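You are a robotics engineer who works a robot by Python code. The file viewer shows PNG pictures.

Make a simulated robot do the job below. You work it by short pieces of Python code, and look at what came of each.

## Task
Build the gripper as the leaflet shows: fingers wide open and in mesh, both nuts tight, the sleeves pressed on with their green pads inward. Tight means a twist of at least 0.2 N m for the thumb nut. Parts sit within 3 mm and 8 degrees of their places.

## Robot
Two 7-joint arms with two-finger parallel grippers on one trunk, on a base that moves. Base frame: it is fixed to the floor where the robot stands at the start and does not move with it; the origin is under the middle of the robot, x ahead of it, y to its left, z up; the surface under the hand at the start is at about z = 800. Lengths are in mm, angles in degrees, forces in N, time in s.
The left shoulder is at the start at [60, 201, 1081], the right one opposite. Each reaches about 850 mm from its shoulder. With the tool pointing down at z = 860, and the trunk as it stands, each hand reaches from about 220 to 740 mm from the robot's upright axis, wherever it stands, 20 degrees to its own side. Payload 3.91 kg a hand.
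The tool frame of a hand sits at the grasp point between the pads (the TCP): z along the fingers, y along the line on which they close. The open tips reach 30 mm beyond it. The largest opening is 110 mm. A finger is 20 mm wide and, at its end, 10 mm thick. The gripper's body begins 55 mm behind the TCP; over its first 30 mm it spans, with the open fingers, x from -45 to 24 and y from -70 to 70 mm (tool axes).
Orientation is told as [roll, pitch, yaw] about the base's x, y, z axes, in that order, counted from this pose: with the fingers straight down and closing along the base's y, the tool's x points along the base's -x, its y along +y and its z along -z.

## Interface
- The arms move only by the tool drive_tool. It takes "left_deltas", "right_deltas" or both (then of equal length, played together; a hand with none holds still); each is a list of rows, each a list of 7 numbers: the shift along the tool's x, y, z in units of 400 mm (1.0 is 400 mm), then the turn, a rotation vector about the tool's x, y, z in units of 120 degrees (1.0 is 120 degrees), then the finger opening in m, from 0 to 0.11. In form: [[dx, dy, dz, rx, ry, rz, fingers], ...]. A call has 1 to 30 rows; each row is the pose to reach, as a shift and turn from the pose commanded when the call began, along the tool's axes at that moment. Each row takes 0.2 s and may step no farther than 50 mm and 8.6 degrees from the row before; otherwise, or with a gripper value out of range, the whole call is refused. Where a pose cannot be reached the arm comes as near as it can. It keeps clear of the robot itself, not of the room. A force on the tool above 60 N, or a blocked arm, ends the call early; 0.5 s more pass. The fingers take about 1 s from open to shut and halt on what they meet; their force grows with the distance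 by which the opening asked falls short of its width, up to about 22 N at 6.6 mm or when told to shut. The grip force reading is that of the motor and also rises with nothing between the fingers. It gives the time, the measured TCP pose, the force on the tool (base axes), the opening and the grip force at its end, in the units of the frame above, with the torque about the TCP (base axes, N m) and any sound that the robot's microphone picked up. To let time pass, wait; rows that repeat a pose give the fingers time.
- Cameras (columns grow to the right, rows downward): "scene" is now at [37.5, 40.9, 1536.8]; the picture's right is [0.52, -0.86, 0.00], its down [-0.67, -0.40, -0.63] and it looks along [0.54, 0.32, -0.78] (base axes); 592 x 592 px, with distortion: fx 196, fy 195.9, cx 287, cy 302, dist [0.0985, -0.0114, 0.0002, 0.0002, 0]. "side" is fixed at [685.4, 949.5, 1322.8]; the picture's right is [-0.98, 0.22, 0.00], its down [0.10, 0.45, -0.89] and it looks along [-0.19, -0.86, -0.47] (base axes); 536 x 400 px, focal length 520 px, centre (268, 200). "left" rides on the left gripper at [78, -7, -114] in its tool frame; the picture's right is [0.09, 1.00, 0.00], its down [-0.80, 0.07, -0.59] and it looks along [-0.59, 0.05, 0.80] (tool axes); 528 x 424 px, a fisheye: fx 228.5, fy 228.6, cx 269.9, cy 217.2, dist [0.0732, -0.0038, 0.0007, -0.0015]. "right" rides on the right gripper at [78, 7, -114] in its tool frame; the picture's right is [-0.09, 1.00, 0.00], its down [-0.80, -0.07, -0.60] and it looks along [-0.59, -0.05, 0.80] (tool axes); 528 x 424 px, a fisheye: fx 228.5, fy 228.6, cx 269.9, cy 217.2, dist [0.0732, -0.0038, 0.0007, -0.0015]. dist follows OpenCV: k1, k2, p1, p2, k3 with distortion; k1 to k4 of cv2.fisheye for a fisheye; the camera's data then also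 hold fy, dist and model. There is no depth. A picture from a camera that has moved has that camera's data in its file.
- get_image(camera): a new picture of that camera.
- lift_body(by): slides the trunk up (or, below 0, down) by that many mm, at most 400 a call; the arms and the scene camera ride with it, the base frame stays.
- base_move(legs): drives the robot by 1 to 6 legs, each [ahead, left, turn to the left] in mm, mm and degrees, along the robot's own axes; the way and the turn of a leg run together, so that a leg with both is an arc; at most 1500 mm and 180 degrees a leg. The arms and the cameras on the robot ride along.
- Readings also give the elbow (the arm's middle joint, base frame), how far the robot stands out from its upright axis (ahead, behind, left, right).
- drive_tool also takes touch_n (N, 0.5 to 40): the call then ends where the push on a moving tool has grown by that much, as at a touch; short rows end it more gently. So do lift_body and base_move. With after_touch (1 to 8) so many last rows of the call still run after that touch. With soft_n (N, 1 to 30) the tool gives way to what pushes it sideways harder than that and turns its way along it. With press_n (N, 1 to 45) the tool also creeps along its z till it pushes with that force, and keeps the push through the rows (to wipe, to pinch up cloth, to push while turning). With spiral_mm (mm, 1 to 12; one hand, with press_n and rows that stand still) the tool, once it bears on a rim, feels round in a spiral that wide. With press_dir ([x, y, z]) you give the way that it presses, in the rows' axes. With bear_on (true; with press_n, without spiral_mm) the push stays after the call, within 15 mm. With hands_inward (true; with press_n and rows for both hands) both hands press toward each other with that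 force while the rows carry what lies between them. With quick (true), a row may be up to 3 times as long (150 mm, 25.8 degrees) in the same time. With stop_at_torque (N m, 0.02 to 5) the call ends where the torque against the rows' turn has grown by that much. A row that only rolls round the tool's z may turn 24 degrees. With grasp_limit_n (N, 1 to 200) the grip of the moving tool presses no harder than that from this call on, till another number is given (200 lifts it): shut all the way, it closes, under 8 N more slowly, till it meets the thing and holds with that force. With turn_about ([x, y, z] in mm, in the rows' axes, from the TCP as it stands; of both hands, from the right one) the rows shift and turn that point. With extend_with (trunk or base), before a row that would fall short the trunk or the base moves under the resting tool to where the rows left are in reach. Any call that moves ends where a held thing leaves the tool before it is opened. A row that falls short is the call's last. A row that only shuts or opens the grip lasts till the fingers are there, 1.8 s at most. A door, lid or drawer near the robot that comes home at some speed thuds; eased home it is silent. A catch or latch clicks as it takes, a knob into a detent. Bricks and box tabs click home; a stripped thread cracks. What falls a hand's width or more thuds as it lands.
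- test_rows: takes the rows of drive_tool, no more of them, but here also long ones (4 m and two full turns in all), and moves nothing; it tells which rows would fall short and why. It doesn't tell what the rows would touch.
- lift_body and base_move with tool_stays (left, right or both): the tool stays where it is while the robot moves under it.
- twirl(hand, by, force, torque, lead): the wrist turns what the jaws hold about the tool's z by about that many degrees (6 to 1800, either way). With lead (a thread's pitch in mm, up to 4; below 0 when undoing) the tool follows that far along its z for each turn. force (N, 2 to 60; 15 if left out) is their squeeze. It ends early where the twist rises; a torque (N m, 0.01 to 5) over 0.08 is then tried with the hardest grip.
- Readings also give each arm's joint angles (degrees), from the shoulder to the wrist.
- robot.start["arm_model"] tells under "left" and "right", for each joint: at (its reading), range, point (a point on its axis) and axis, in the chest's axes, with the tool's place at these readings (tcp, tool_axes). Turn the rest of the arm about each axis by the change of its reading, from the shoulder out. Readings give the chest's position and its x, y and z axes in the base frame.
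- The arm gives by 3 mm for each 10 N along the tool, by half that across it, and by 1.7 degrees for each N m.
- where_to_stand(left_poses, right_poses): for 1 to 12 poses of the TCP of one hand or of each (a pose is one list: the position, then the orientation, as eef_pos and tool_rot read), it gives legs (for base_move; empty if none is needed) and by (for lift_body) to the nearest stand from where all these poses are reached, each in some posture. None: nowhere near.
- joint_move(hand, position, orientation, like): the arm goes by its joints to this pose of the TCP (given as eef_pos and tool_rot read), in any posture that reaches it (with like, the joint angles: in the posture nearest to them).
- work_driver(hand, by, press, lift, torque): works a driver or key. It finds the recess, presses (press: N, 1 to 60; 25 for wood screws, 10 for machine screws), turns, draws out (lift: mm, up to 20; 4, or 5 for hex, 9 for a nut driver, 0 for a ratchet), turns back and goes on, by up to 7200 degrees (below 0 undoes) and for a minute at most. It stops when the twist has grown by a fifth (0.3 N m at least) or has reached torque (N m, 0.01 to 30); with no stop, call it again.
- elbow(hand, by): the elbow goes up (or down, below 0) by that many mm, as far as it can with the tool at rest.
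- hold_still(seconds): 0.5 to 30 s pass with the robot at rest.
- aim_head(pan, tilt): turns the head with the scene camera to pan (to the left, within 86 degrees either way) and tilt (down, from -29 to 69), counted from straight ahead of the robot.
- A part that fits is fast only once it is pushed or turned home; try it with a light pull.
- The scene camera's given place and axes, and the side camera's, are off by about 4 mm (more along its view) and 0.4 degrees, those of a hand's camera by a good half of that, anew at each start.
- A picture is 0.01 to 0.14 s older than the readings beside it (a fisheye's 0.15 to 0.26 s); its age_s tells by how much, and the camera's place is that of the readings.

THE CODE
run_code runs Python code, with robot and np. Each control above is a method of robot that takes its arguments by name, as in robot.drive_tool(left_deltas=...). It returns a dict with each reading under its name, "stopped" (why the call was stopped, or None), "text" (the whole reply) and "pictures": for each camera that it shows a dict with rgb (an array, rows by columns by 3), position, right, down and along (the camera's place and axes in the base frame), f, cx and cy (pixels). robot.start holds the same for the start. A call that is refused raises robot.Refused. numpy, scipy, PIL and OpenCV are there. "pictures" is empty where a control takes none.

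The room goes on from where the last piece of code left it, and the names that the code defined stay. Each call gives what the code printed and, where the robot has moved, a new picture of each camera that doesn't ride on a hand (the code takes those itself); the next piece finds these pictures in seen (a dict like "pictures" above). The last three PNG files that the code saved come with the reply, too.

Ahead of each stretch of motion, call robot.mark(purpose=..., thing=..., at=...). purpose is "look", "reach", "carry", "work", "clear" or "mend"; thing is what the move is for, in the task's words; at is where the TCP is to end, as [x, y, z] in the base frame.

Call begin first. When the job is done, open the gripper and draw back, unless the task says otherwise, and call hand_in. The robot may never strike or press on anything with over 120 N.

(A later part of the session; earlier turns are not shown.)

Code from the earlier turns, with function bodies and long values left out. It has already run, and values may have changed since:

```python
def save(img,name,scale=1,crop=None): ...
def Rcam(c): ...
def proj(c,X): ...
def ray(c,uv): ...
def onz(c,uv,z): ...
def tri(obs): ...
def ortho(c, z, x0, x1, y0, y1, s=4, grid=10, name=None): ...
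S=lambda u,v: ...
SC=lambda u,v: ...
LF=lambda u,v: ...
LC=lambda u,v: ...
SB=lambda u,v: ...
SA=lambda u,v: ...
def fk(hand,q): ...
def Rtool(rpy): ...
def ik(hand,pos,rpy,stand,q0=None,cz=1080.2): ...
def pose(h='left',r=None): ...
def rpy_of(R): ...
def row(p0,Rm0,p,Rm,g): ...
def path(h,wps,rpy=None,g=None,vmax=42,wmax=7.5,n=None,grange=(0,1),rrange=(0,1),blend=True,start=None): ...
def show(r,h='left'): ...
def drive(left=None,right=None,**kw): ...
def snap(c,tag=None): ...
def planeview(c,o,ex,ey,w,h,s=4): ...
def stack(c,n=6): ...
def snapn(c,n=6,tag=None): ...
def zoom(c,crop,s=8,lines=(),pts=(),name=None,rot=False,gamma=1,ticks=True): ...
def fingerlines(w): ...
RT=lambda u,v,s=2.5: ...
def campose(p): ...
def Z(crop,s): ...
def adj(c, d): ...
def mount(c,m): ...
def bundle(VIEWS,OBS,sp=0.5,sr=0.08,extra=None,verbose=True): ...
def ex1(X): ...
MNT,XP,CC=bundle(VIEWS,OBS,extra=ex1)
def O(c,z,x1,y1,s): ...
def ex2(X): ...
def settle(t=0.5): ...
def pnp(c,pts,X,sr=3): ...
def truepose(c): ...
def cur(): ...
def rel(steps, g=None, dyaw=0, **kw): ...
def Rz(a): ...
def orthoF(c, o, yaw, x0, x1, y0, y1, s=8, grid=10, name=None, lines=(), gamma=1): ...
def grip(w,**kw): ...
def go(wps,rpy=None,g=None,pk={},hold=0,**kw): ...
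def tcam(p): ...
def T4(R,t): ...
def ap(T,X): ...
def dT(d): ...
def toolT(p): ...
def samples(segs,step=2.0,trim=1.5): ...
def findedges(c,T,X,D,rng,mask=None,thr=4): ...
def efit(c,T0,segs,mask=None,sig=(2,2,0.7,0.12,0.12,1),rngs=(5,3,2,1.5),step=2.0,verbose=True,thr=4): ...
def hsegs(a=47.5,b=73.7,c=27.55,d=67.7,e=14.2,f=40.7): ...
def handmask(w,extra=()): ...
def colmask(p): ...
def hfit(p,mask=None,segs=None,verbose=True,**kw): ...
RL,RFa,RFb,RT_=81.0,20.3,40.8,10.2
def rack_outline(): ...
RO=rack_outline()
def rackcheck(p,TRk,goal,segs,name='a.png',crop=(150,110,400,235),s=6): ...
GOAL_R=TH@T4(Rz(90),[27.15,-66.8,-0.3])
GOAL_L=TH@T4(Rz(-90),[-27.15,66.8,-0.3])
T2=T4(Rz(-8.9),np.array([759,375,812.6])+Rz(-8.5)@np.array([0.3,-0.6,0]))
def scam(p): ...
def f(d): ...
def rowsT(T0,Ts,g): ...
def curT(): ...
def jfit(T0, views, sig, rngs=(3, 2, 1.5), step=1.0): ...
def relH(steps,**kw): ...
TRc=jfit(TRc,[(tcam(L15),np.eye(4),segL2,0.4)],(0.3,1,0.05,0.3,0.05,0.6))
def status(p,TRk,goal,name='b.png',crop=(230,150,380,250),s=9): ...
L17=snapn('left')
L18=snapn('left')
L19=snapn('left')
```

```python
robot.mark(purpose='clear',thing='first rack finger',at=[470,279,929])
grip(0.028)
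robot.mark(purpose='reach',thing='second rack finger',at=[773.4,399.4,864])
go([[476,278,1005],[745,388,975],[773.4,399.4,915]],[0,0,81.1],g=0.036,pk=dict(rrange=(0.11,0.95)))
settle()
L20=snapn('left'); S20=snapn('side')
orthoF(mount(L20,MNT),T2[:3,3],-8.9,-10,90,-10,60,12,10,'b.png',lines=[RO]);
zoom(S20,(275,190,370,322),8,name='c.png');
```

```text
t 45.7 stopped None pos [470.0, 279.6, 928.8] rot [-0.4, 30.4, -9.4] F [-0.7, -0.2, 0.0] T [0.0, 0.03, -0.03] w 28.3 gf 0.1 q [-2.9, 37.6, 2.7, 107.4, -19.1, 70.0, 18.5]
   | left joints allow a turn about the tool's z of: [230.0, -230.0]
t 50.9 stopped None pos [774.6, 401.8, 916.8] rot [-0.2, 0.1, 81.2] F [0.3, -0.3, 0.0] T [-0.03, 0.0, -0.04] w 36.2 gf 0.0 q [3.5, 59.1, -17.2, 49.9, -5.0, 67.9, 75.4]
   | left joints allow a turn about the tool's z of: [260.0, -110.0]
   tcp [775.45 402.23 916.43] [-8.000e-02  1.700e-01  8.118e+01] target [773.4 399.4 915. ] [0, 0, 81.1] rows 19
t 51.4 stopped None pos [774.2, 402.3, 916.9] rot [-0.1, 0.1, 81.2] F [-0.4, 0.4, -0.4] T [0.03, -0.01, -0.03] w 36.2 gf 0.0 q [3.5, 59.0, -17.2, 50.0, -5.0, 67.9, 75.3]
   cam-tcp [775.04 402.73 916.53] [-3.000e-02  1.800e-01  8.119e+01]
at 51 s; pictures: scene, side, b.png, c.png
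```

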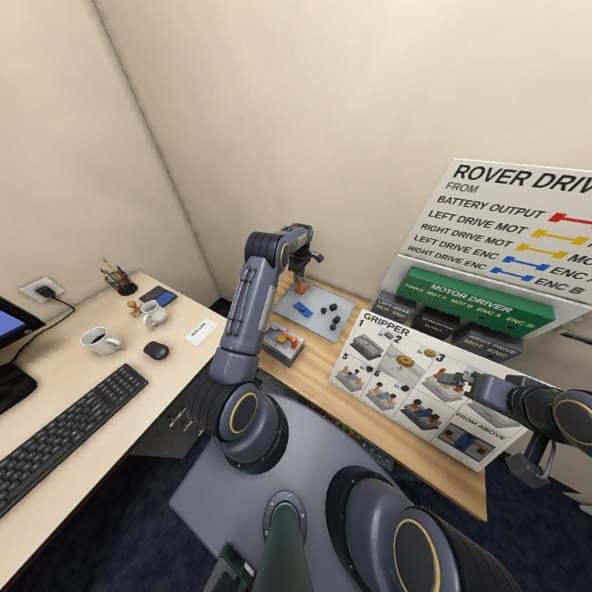

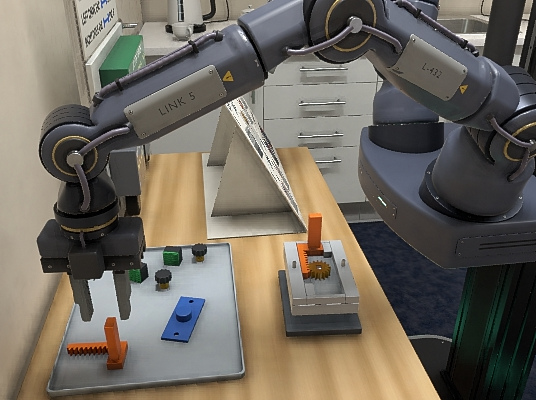

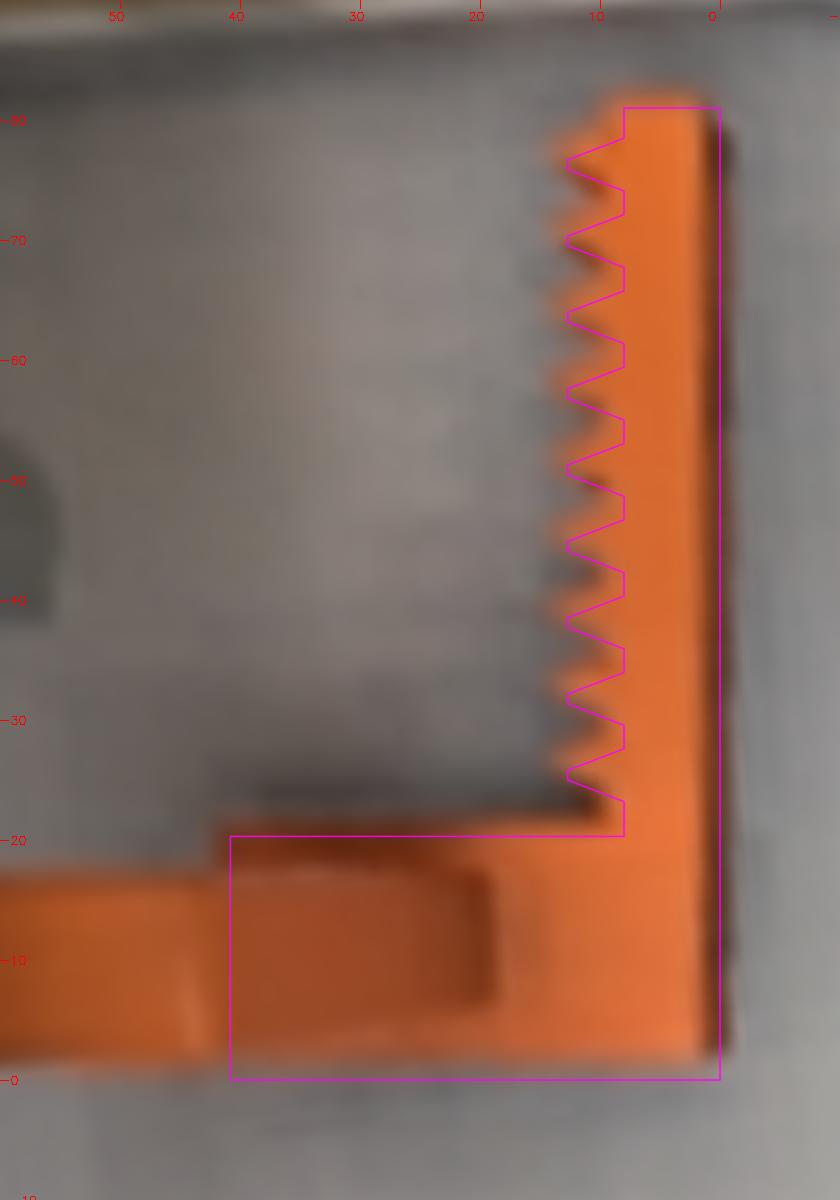

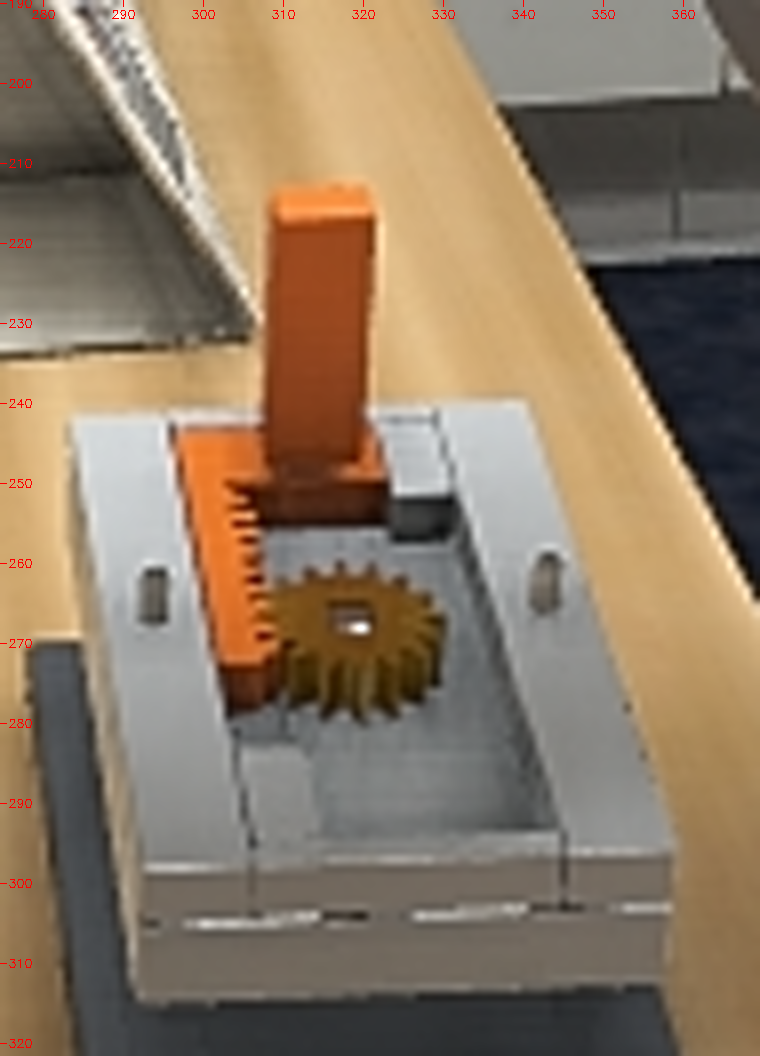

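```python
st=cur(); p0=st[0]
rows=path('left',[[p0[0]-1.2,p0[1]-4.4,904],[p0[0]-1.2,p0[1]-4.6,872]],[0,0,81.1],g=0.030,start=st,vmax=16)
rows.append(rows[-1]); rows.append(rows[-1][:6]+[0.0])
r=drive(rows); print(cur()[0],rpy_of(cur()[1]))
L21=snapn('left')
Tt=toolT(L21)
RS2=[((0,0,0),(RL,0,0)),((0,0,-RT_),(RL,0,-RT_)),((RL,0,0),(RL,8,0)),((0,0,0),(0,12,0)),((RFa,9,0),(RFa,13,0))]
T2b=T4(Rz(-8.9),T2[:3,3]+Rz(-8.9)@np.array([0.8,1.0,0]))
TR2=efit(tcam(L21),np.linalg.inv(Tt)@T2b,RS2,None,sig=(2,2,0.3,0.15,0.15,1),rngs=(2.5,2,1.5),step=1.0)
print(np.round(TR2,3))
zoom(tcam(L21),(160,115,300,215),10,[ap(TR2,RO),ap(TR2,RS2[1])],name='a.png',rot=True,ticks=False);
```

```text
t 53.4 stopped None pos [772.5, 396.0, 872.5] rot [-0.2, 0.0, 81.3] F [0.1, 0.5, -0.7] T [0.0, 0.04, -0.01] w 11.1 gf 21.6 q [4.2, 62.3, -17.3, 52.0, -4.8, 62.3, 75.9]
   | left joints allow a turn about the tool's z of: [270.0, -110.0]
[772.06374796 396.58247683 872.44394169] [-1.32532419e-01 -3.48698267e-02  8.12605239e+01]
efit d [-1.06 -0.39  0.05 -1.72 -0.01  0.21] n 176 mad 0.11 per seg [(79, 0.11), (79, -0.1), (6, 0.03), (10, -0.02), (2, 0.07)]
[[-1.0000e-03 -1.0000e+00 -3.1000e-02  2.3346e+01]
 [-1.0000e+00  1.0000e-03 -2.0000e-03  9.7290e+00]
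 [ 2.0000e-03  3.1000e-02 -1.0000e+00  5.9757e+01]
 [ 0.0000e+00  0.0000e+00  0.0000e+00  1.0000e+00]]
at 53 s; pictures: scene, side, a.png
```

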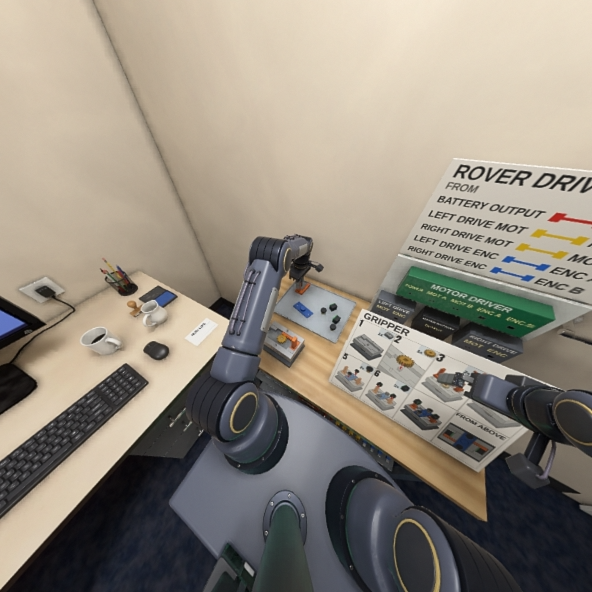

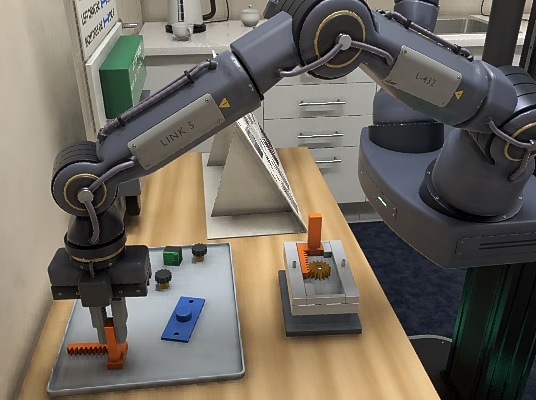

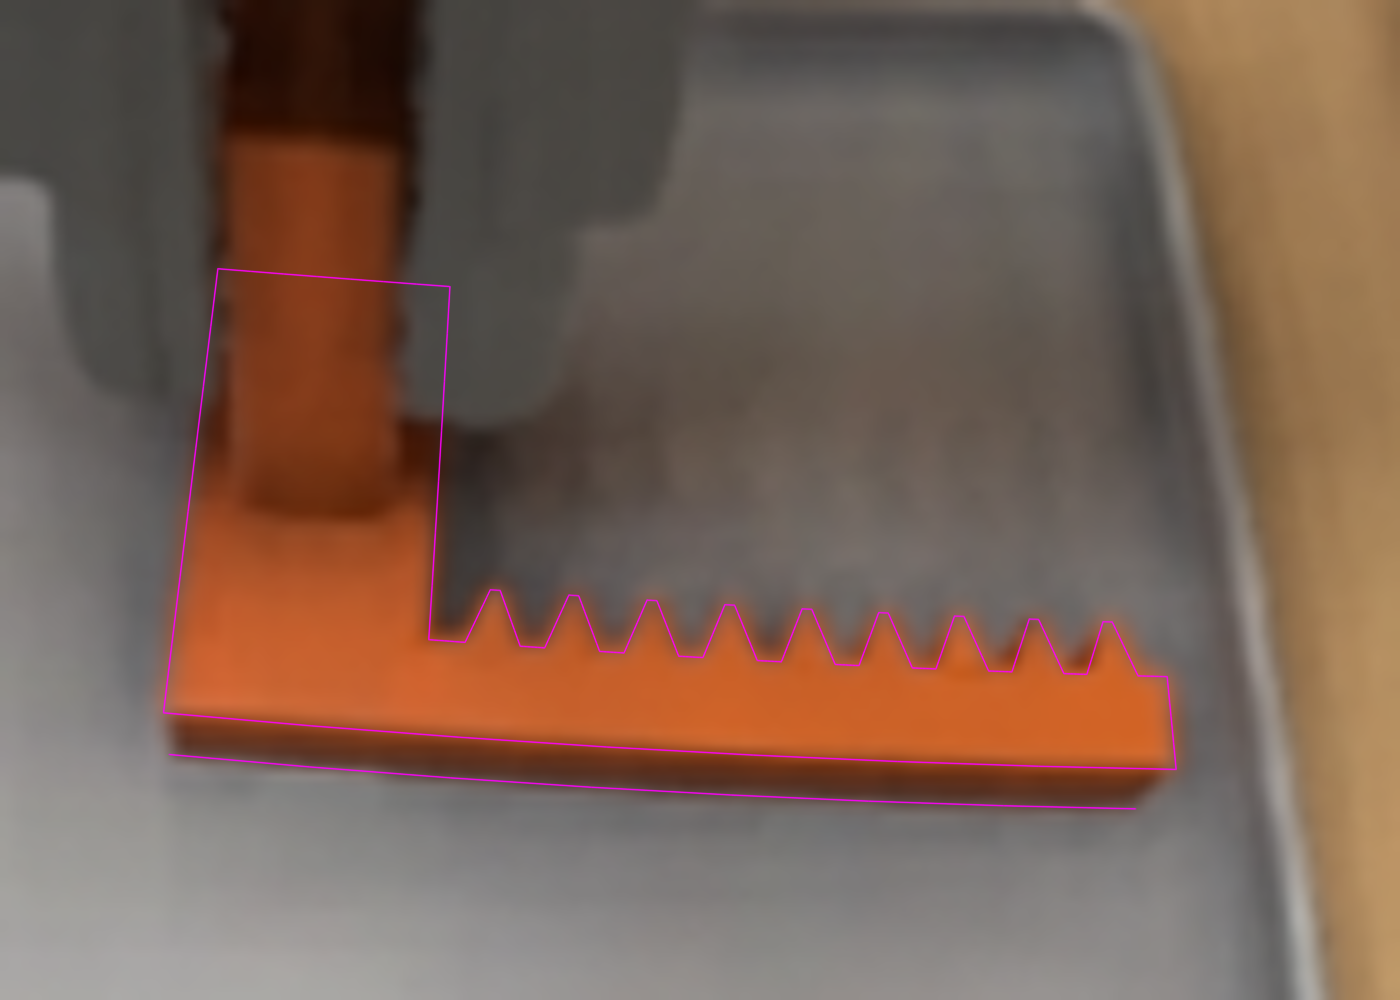

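```python
RS2=[RS2[i] for i in (0,2,3,4)]
TR2=efit(tcam(L21),np.linalg.inv(Tt)@T2b,RS2,None,sig=(2,2,0.1,0.02,0.02,1),rngs=(2.5,2,1.5),step=1.0)
print(np.round(TR2,3))
G=GOAL_L@np.linalg.inv(TR2); print('goal tcp',np.round(G[:3,3],2),np.round(rpy_of(G[:3,:3]),2))
robot.mark(purpose='carry',thing='second rack finger',at=[float(x) for x in np.round(G[:3,3],1)])
p0=cur()[0]
go([[p0[0]-1,p0[1],905]],None,pk=dict(vmax=14))
L22=snapn('left')
zoom(tcam(L22),(160,115,300,215),10,[ap(TR2,RO)],name='a.png',rot=True,ticks=False);
```

```text
efit d [-1.06 -0.28 -0.   -0.    0.    0.2 ] n 97 mad 0.07 per seg [(79, 0.01), (6, 0.04), (10, -0.05), (2, 0.1)]
[[-1.0000e-03 -1.0000e+00 -1.0000e-03  2.3230e+01]
 [-1.0000e+00  1.0000e-03 -2.0000e-03  9.7300e+00]
 [ 2.0000e-03  1.0000e-03 -1.0000e+00  5.9812e+01]
 [ 0.0000e+00  0.0000e+00  0.0000e+00  1.0000e+00]]
goal tcp [478.73 392.35 926.05] [-0.13 -0.03 -9.14]
t 54.4 stopped None pos [771.0, 395.9, 904.1] rot [-0.2, 0.0, 81.3] F [-0.5, 0.1, -1.1] T [-0.03, 0.02, 0.0] w 11.1 gf 22.0 q [2.9, 59.3, -17.6, 52.3, -5.0, 65.3, 76.0]
   | left joints allow a turn about the tool's z of: [270.0, -110.0]
   tcp [771.06 396.78 904.79] [-1.300e-01 -4.000e-02  8.122e+01] target [771.06 396.58 905.  ] None rows 3
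at 54 s; pictures: scene, side, a.png
```

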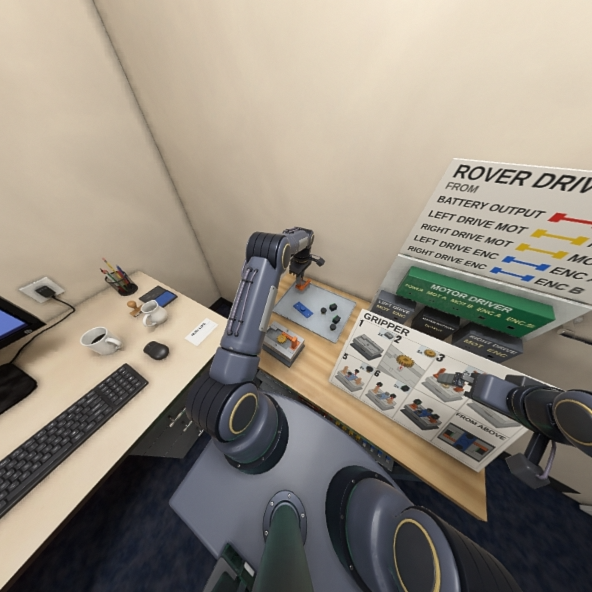

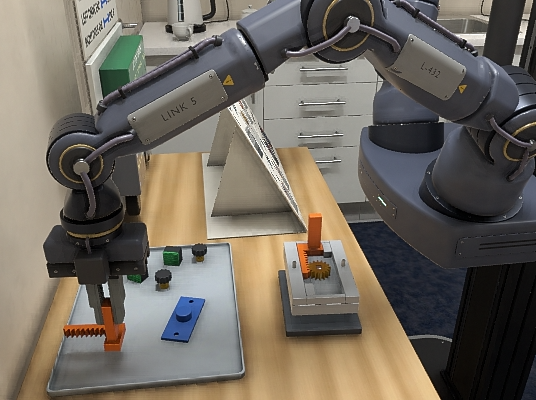

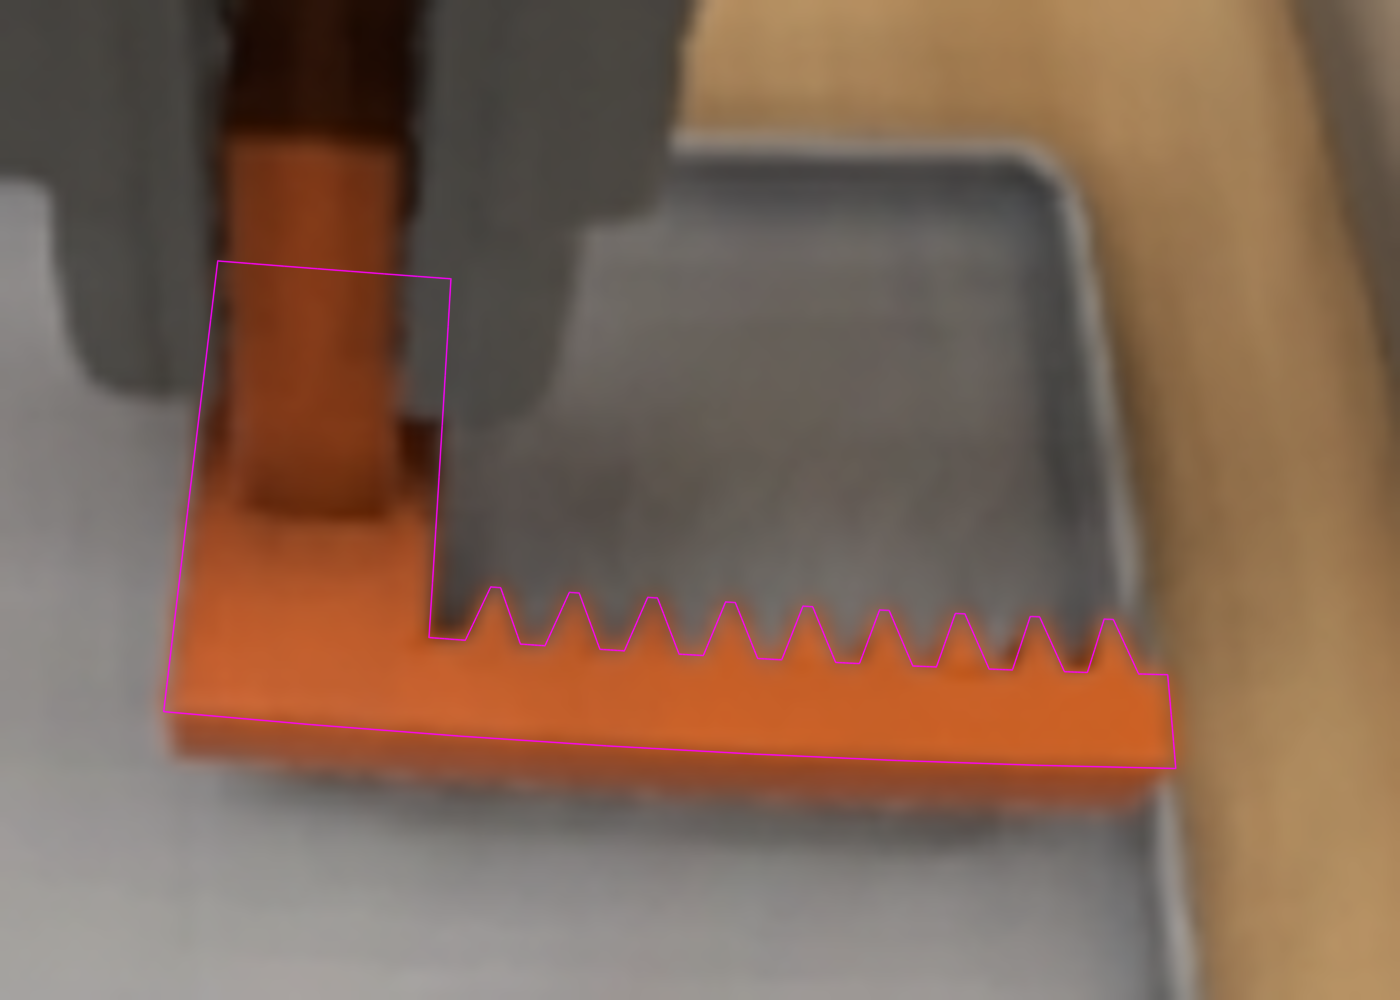

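```python
go([[762,397,990],[500,393,990],[478.7,392.4,966]],[0,0,-9.1],pk=dict(rrange=(0.05,0.92)))
settle()
L23=snapn('left'); Th=status(L23,TR2,GOAL_L,crop=(150,90,330,210),s=8)
```

```text
t 58.3 stopped None pos [478.1, 391.3, 964.0] rot [0.1, -0.1, -9.3] F [0.0, -0.4, 0.1] T [-0.04, -0.02, -0.01] w 11.1 gf 22.0 q [6.6, 10.6, -5.5, 123.7, -27.0, 44.6, 2.3]
   | left joints allow a turn about the tool's z of: [180.0, -260.0]
   tcp [477.66 391.57 964.65] [ 0.16 -0.12 -9.32] target [478.7 392.4 966. ] [0, 0, -9.1] rows 17
t 58.8 stopped None pos [477.6, 392.6, 964.0] rot [0.1, -0.1, -9.3] F [0.3, 0.2, 0.1] T [-0.02, -0.01, -0.02] w 11.1 gf 22.0 q [6.7, 10.6, -5.5, 123.5, -26.9, 44.7, 2.1]
   cam-tcp [477.86 393.33 964.94] [ 0.09 -0.08 -9.3 ]
efit d [-0.47 -0.33 -1.72 -0.1   0.21 -0.05] n 230 mad 0.15 per seg [(43, 0.06), (13, -0.12), (73, 0.14), (28, -0.08), (10, -0.05), (53, -0.15), None, (2, 0.17), (1, -1.11), (1, -0.07), (6, -0.05), None]
  housing in base [473.08 335.   864.78] [-0.1   0.21 -9.15]
origin [-27.83  68.16  40.35] goal [-27.15  66.8   -0.3 ] tip [-27.96   1.36  39.97] rot err [ 0.33 -0.25 -0.11]
at 59 s; pictures: scene, side, b.png, c.png
```

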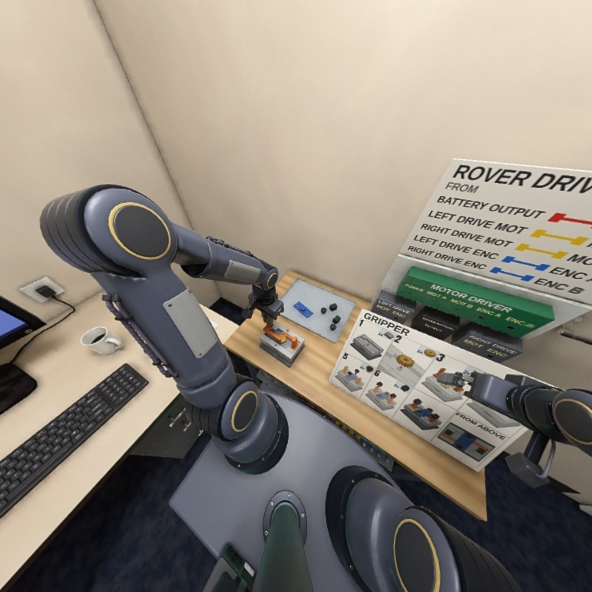

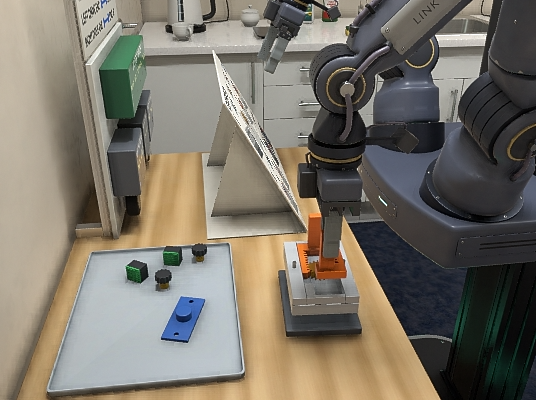

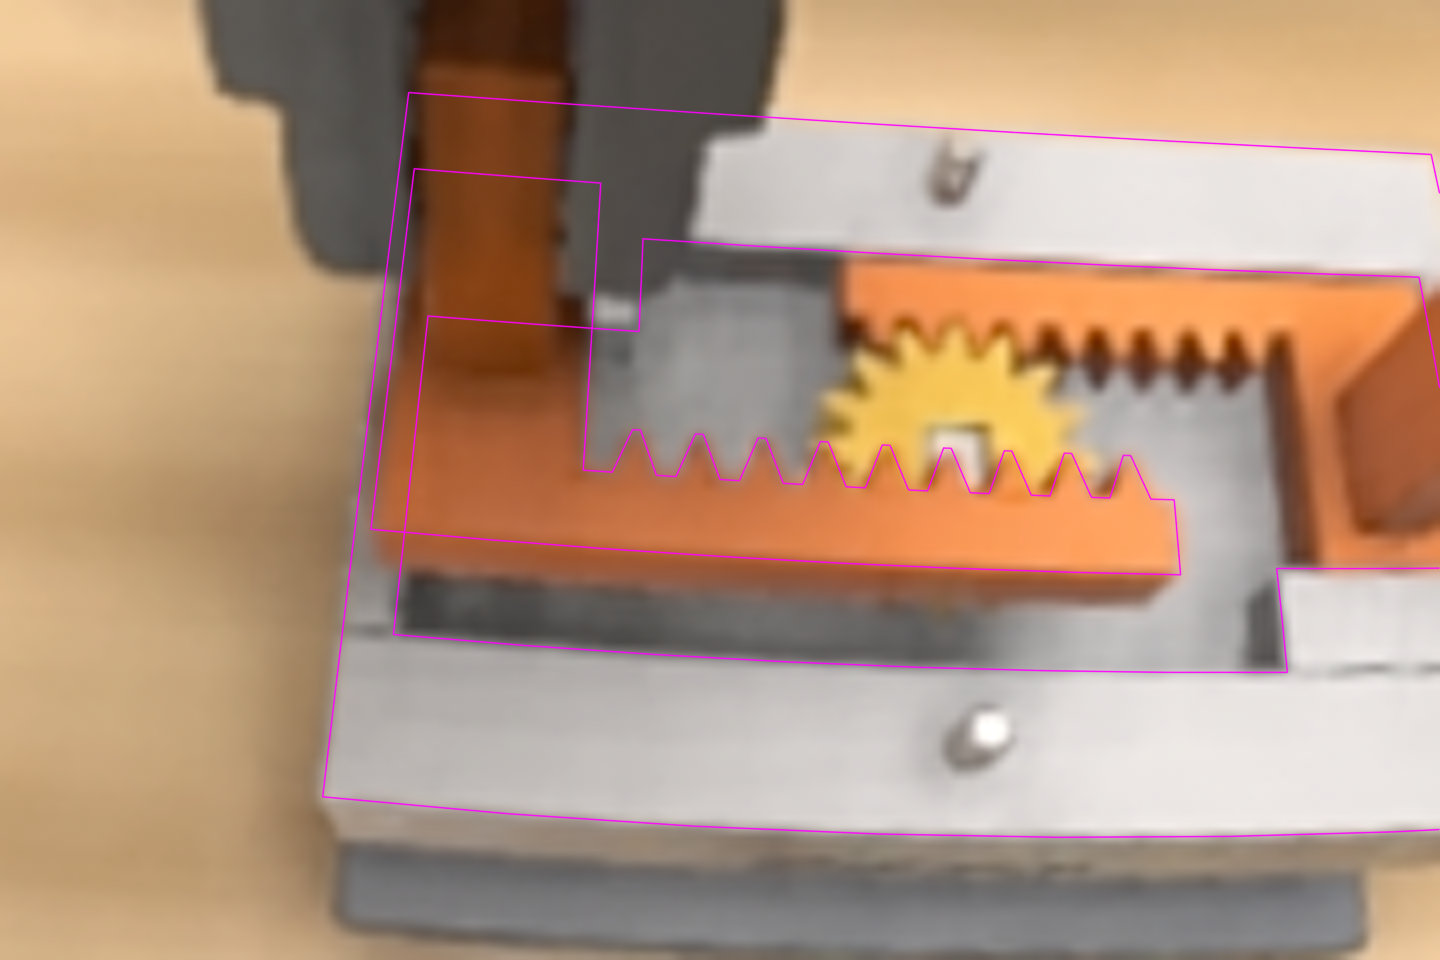

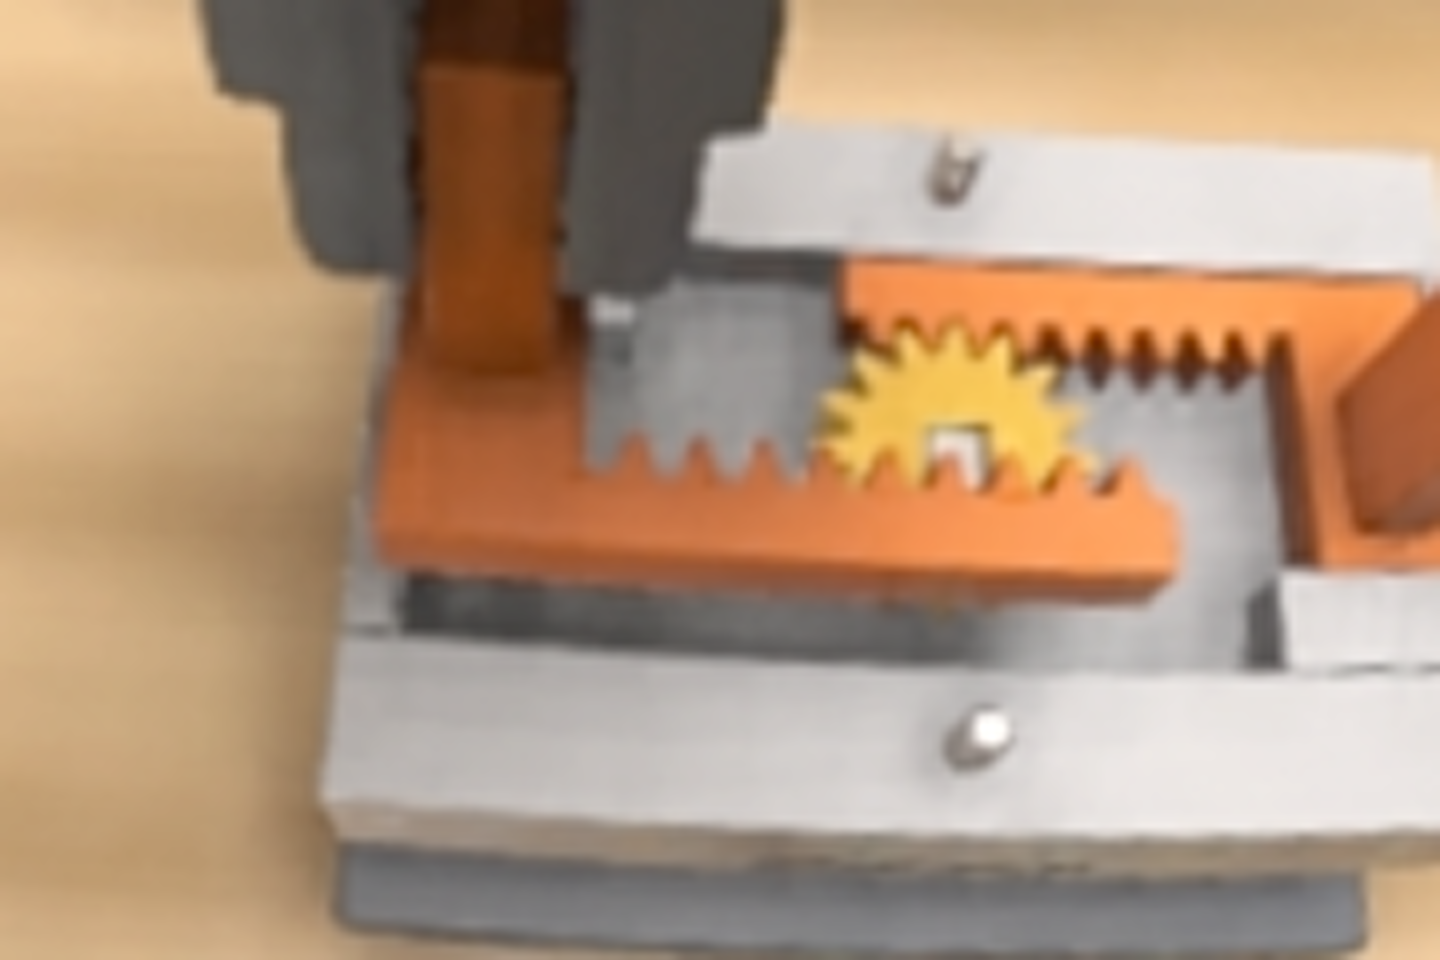

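```python
r=relH([[0.3,-0.6,-5,0.05],[0.6,-1.2,-15,0.1],[0.7,-1.3,-23,0.1],[0.7,-1.3,-27,0.1]])
settle()
L24=snapn('left'); Th=status(L24,TR2,GOAL_L,crop=(150,90,330,210),s=8)
```

```text
t 59.9 stopped None pos [478.2, 390.6, 939.6] rot [0.0, -0.1, -9.2] F [0.0, -0.1, 0.0] T [0.03, -0.01, -0.04] w 11.1 gf 22.3 q [7.3, 14.9, -6.6, 124.7, -28.9, 39.2, 4.1]
   | left joints allow a turn about the tool's z of: [190.0, -250.0]
t 60.4 stopped None pos [478.1, 390.5, 939.5] rot [0.0, -0.1, -9.3] F [0.5, -0.6, -0.5] T [-0.01, 0.02, 0.0] w 11.1 gf 21.8 q [7.3, 14.9, -6.6, 124.7, -28.9, 39.2, 4.0]
   cam-tcp [478.63 390.92 939.21] [ 0.02 -0.09 -9.32]
efit d [-0.9  -0.54  0.04 -0.14  0.19 -0.09] n 192 mad 0.13 per seg [(41, 0.07), (25, -0.07), (73, 0.07), (29, -0.05), (3, -0.3), (15, -0.41), None, None, None, None, (6, -0.11), None]
  housing in base [472.63 334.86 866.54] [-0.14  0.19 -9.19]
origin [-26.19  66.07  12.89] goal [-27.15  66.8   -0.3 ] tip [-26.28  -0.72  12.55] rot err [ 0.3  -0.24 -0.08]
at 60 s; pictures: scene, side, b.png, c.png
```

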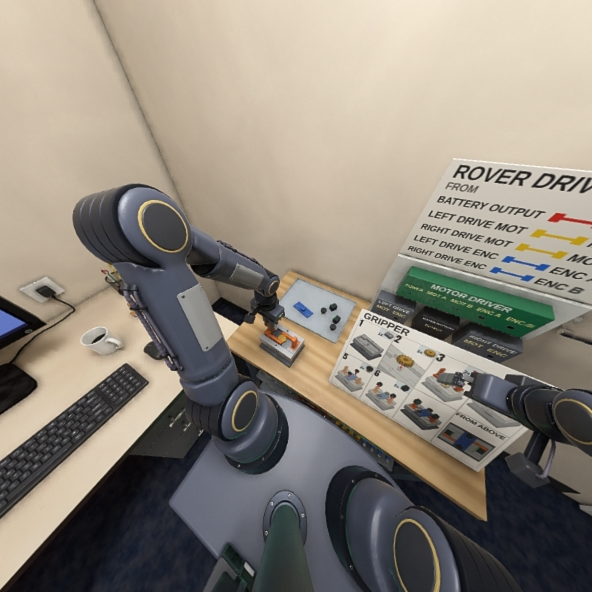

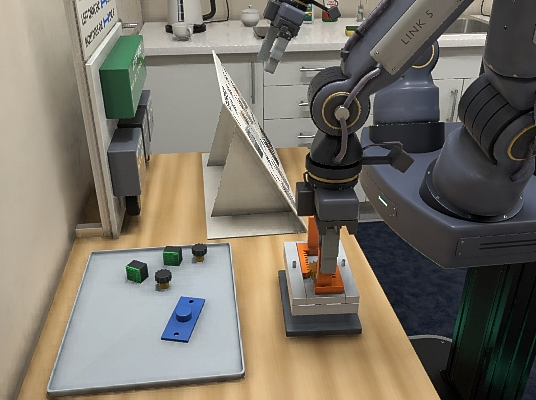

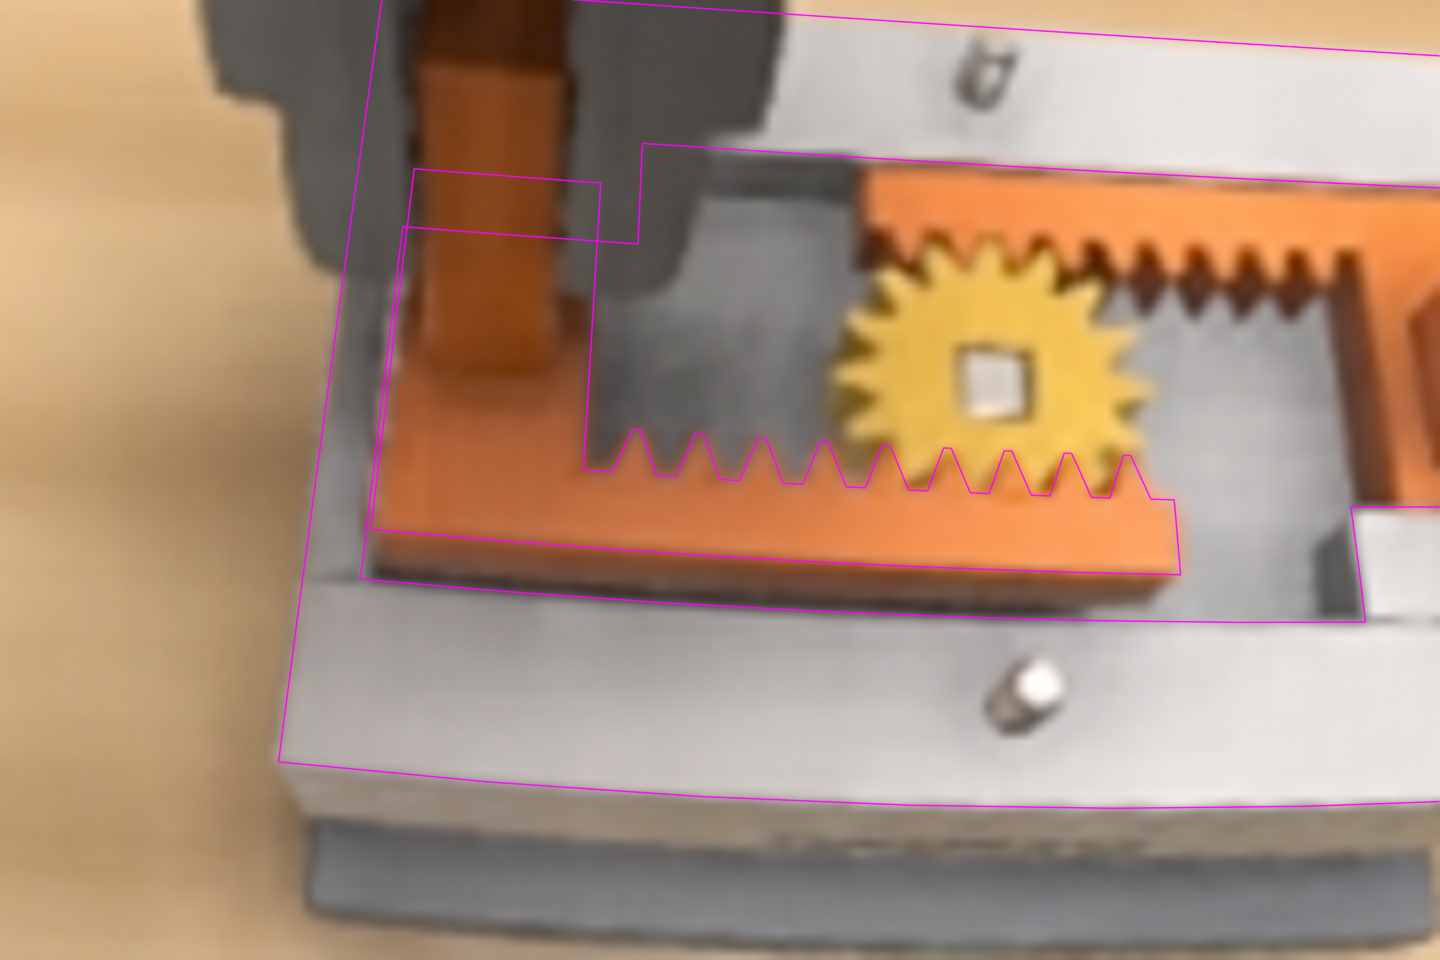

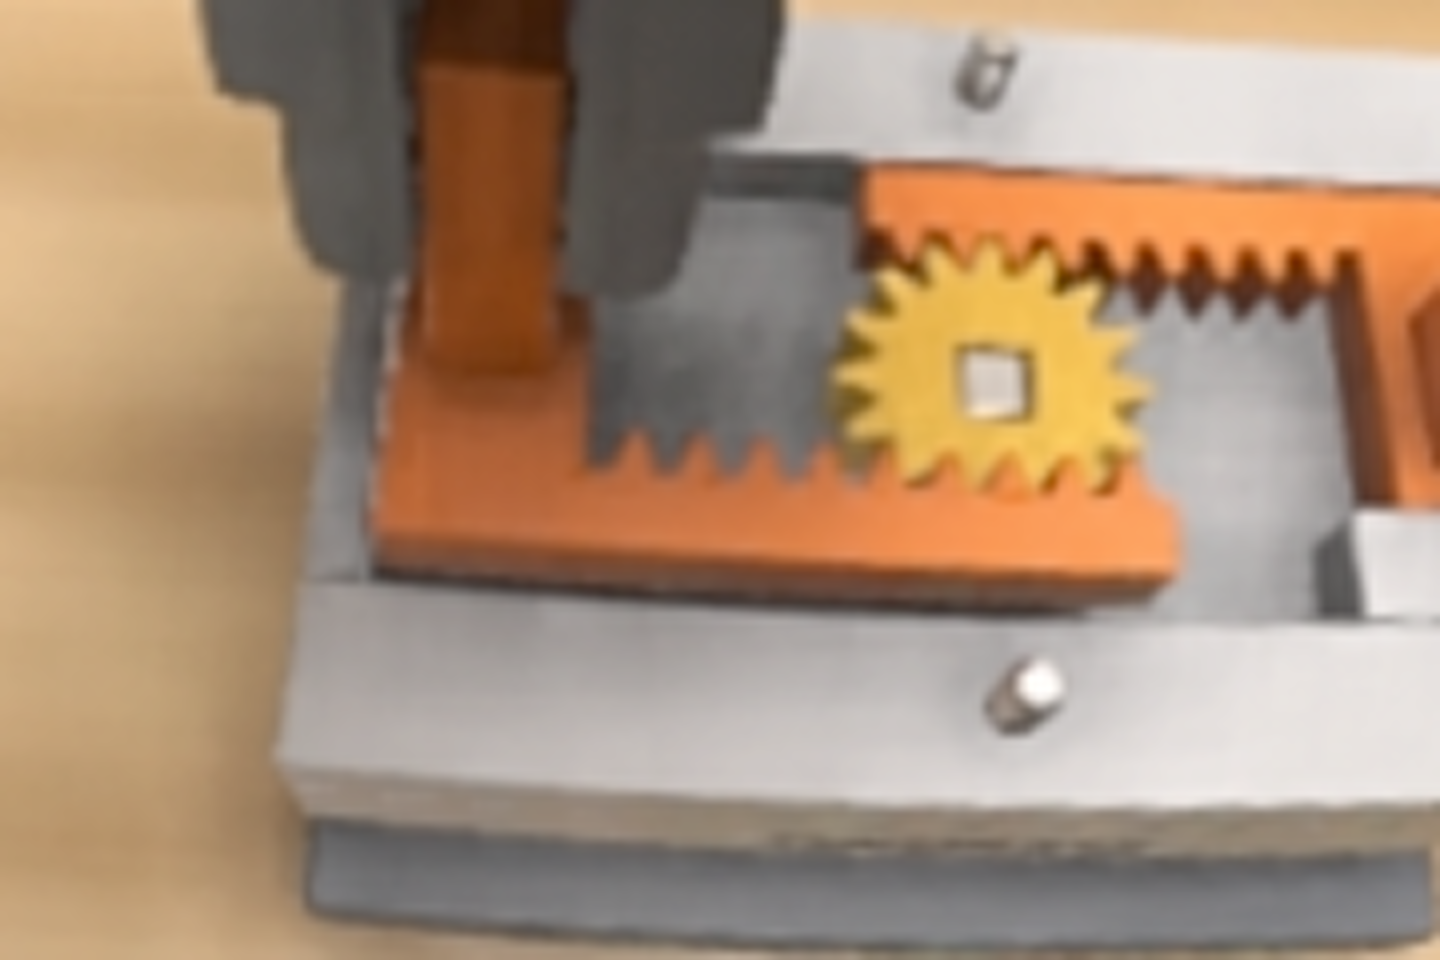

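```python
r=relH([[-0.6,0.4,-0.4],[-0.85,0.55,-1.2]]+[[-0.85,0.55,-z] for z in (2.5,4,6,8,10,12,14,16,17.5)],touch_n=5)
settle()
L25=snapn('left'); Th=status(L25,TR2,GOAL_L,crop=(150,90,330,210),s=8)
```

```text
t 63.1 stopped stopped in row 11 (left hand): the force on the tool changed by as much as was asked; the commanded pose now lies on the row's line, as far along as the tool got pos [478.0, 390.3, 926.2] rot [0.0, 0.0, -9.3] F [0.3, -0.1, 0.3] T [-0.01, -0.02, -0.03] w 11.1 gf 21.3 q [7.6, 16.7, -7.3, 125.4, -29.9, 36.6, 4.7]
   | left joints allow a turn about the tool's z of: [190.0, -250.0]
   | stopped in row 11 (left hand): the force on the tool changed by as much as was asked; the commanded pose now lies on the row's line, as far along as the tool got
t 63.7 stopped None pos [478.0, 390.3, 926.3] rot [0.0, 0.0, -9.3] F [-0.2, 0.1, -0.3] T [0.02, 0.02, -0.03] w 11.1 gf 21.9 q [7.6, 16.7, -7.3, 125.4, -29.9, 36.6, 4.7]
   cam-tcp [478.2  390.16 926.83] [ 0.07 -0.02 -9.28]
efit d [-0.03 -1.42 -0.15 -0.14  0.24  0.01] n 184 mad 0.14 per seg [(40, 0.06), (22, -0.02), (73, 0.09), (29, -0.09), (3, 0.2), (11, -0.29), None, None, None, None, (6, 0.03), None]
  housing in base [473.34 333.86 866.35] [-0.14  0.24 -9.09]
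origin [-27.28  66.24   0.72] goal [-27.15  66.8   -0.3 ] tip [-27.46  -0.56   0.32] rot err [ 0.34 -0.22 -0.15]
at 64 s; pictures: scene, side, b.png, c.png
```

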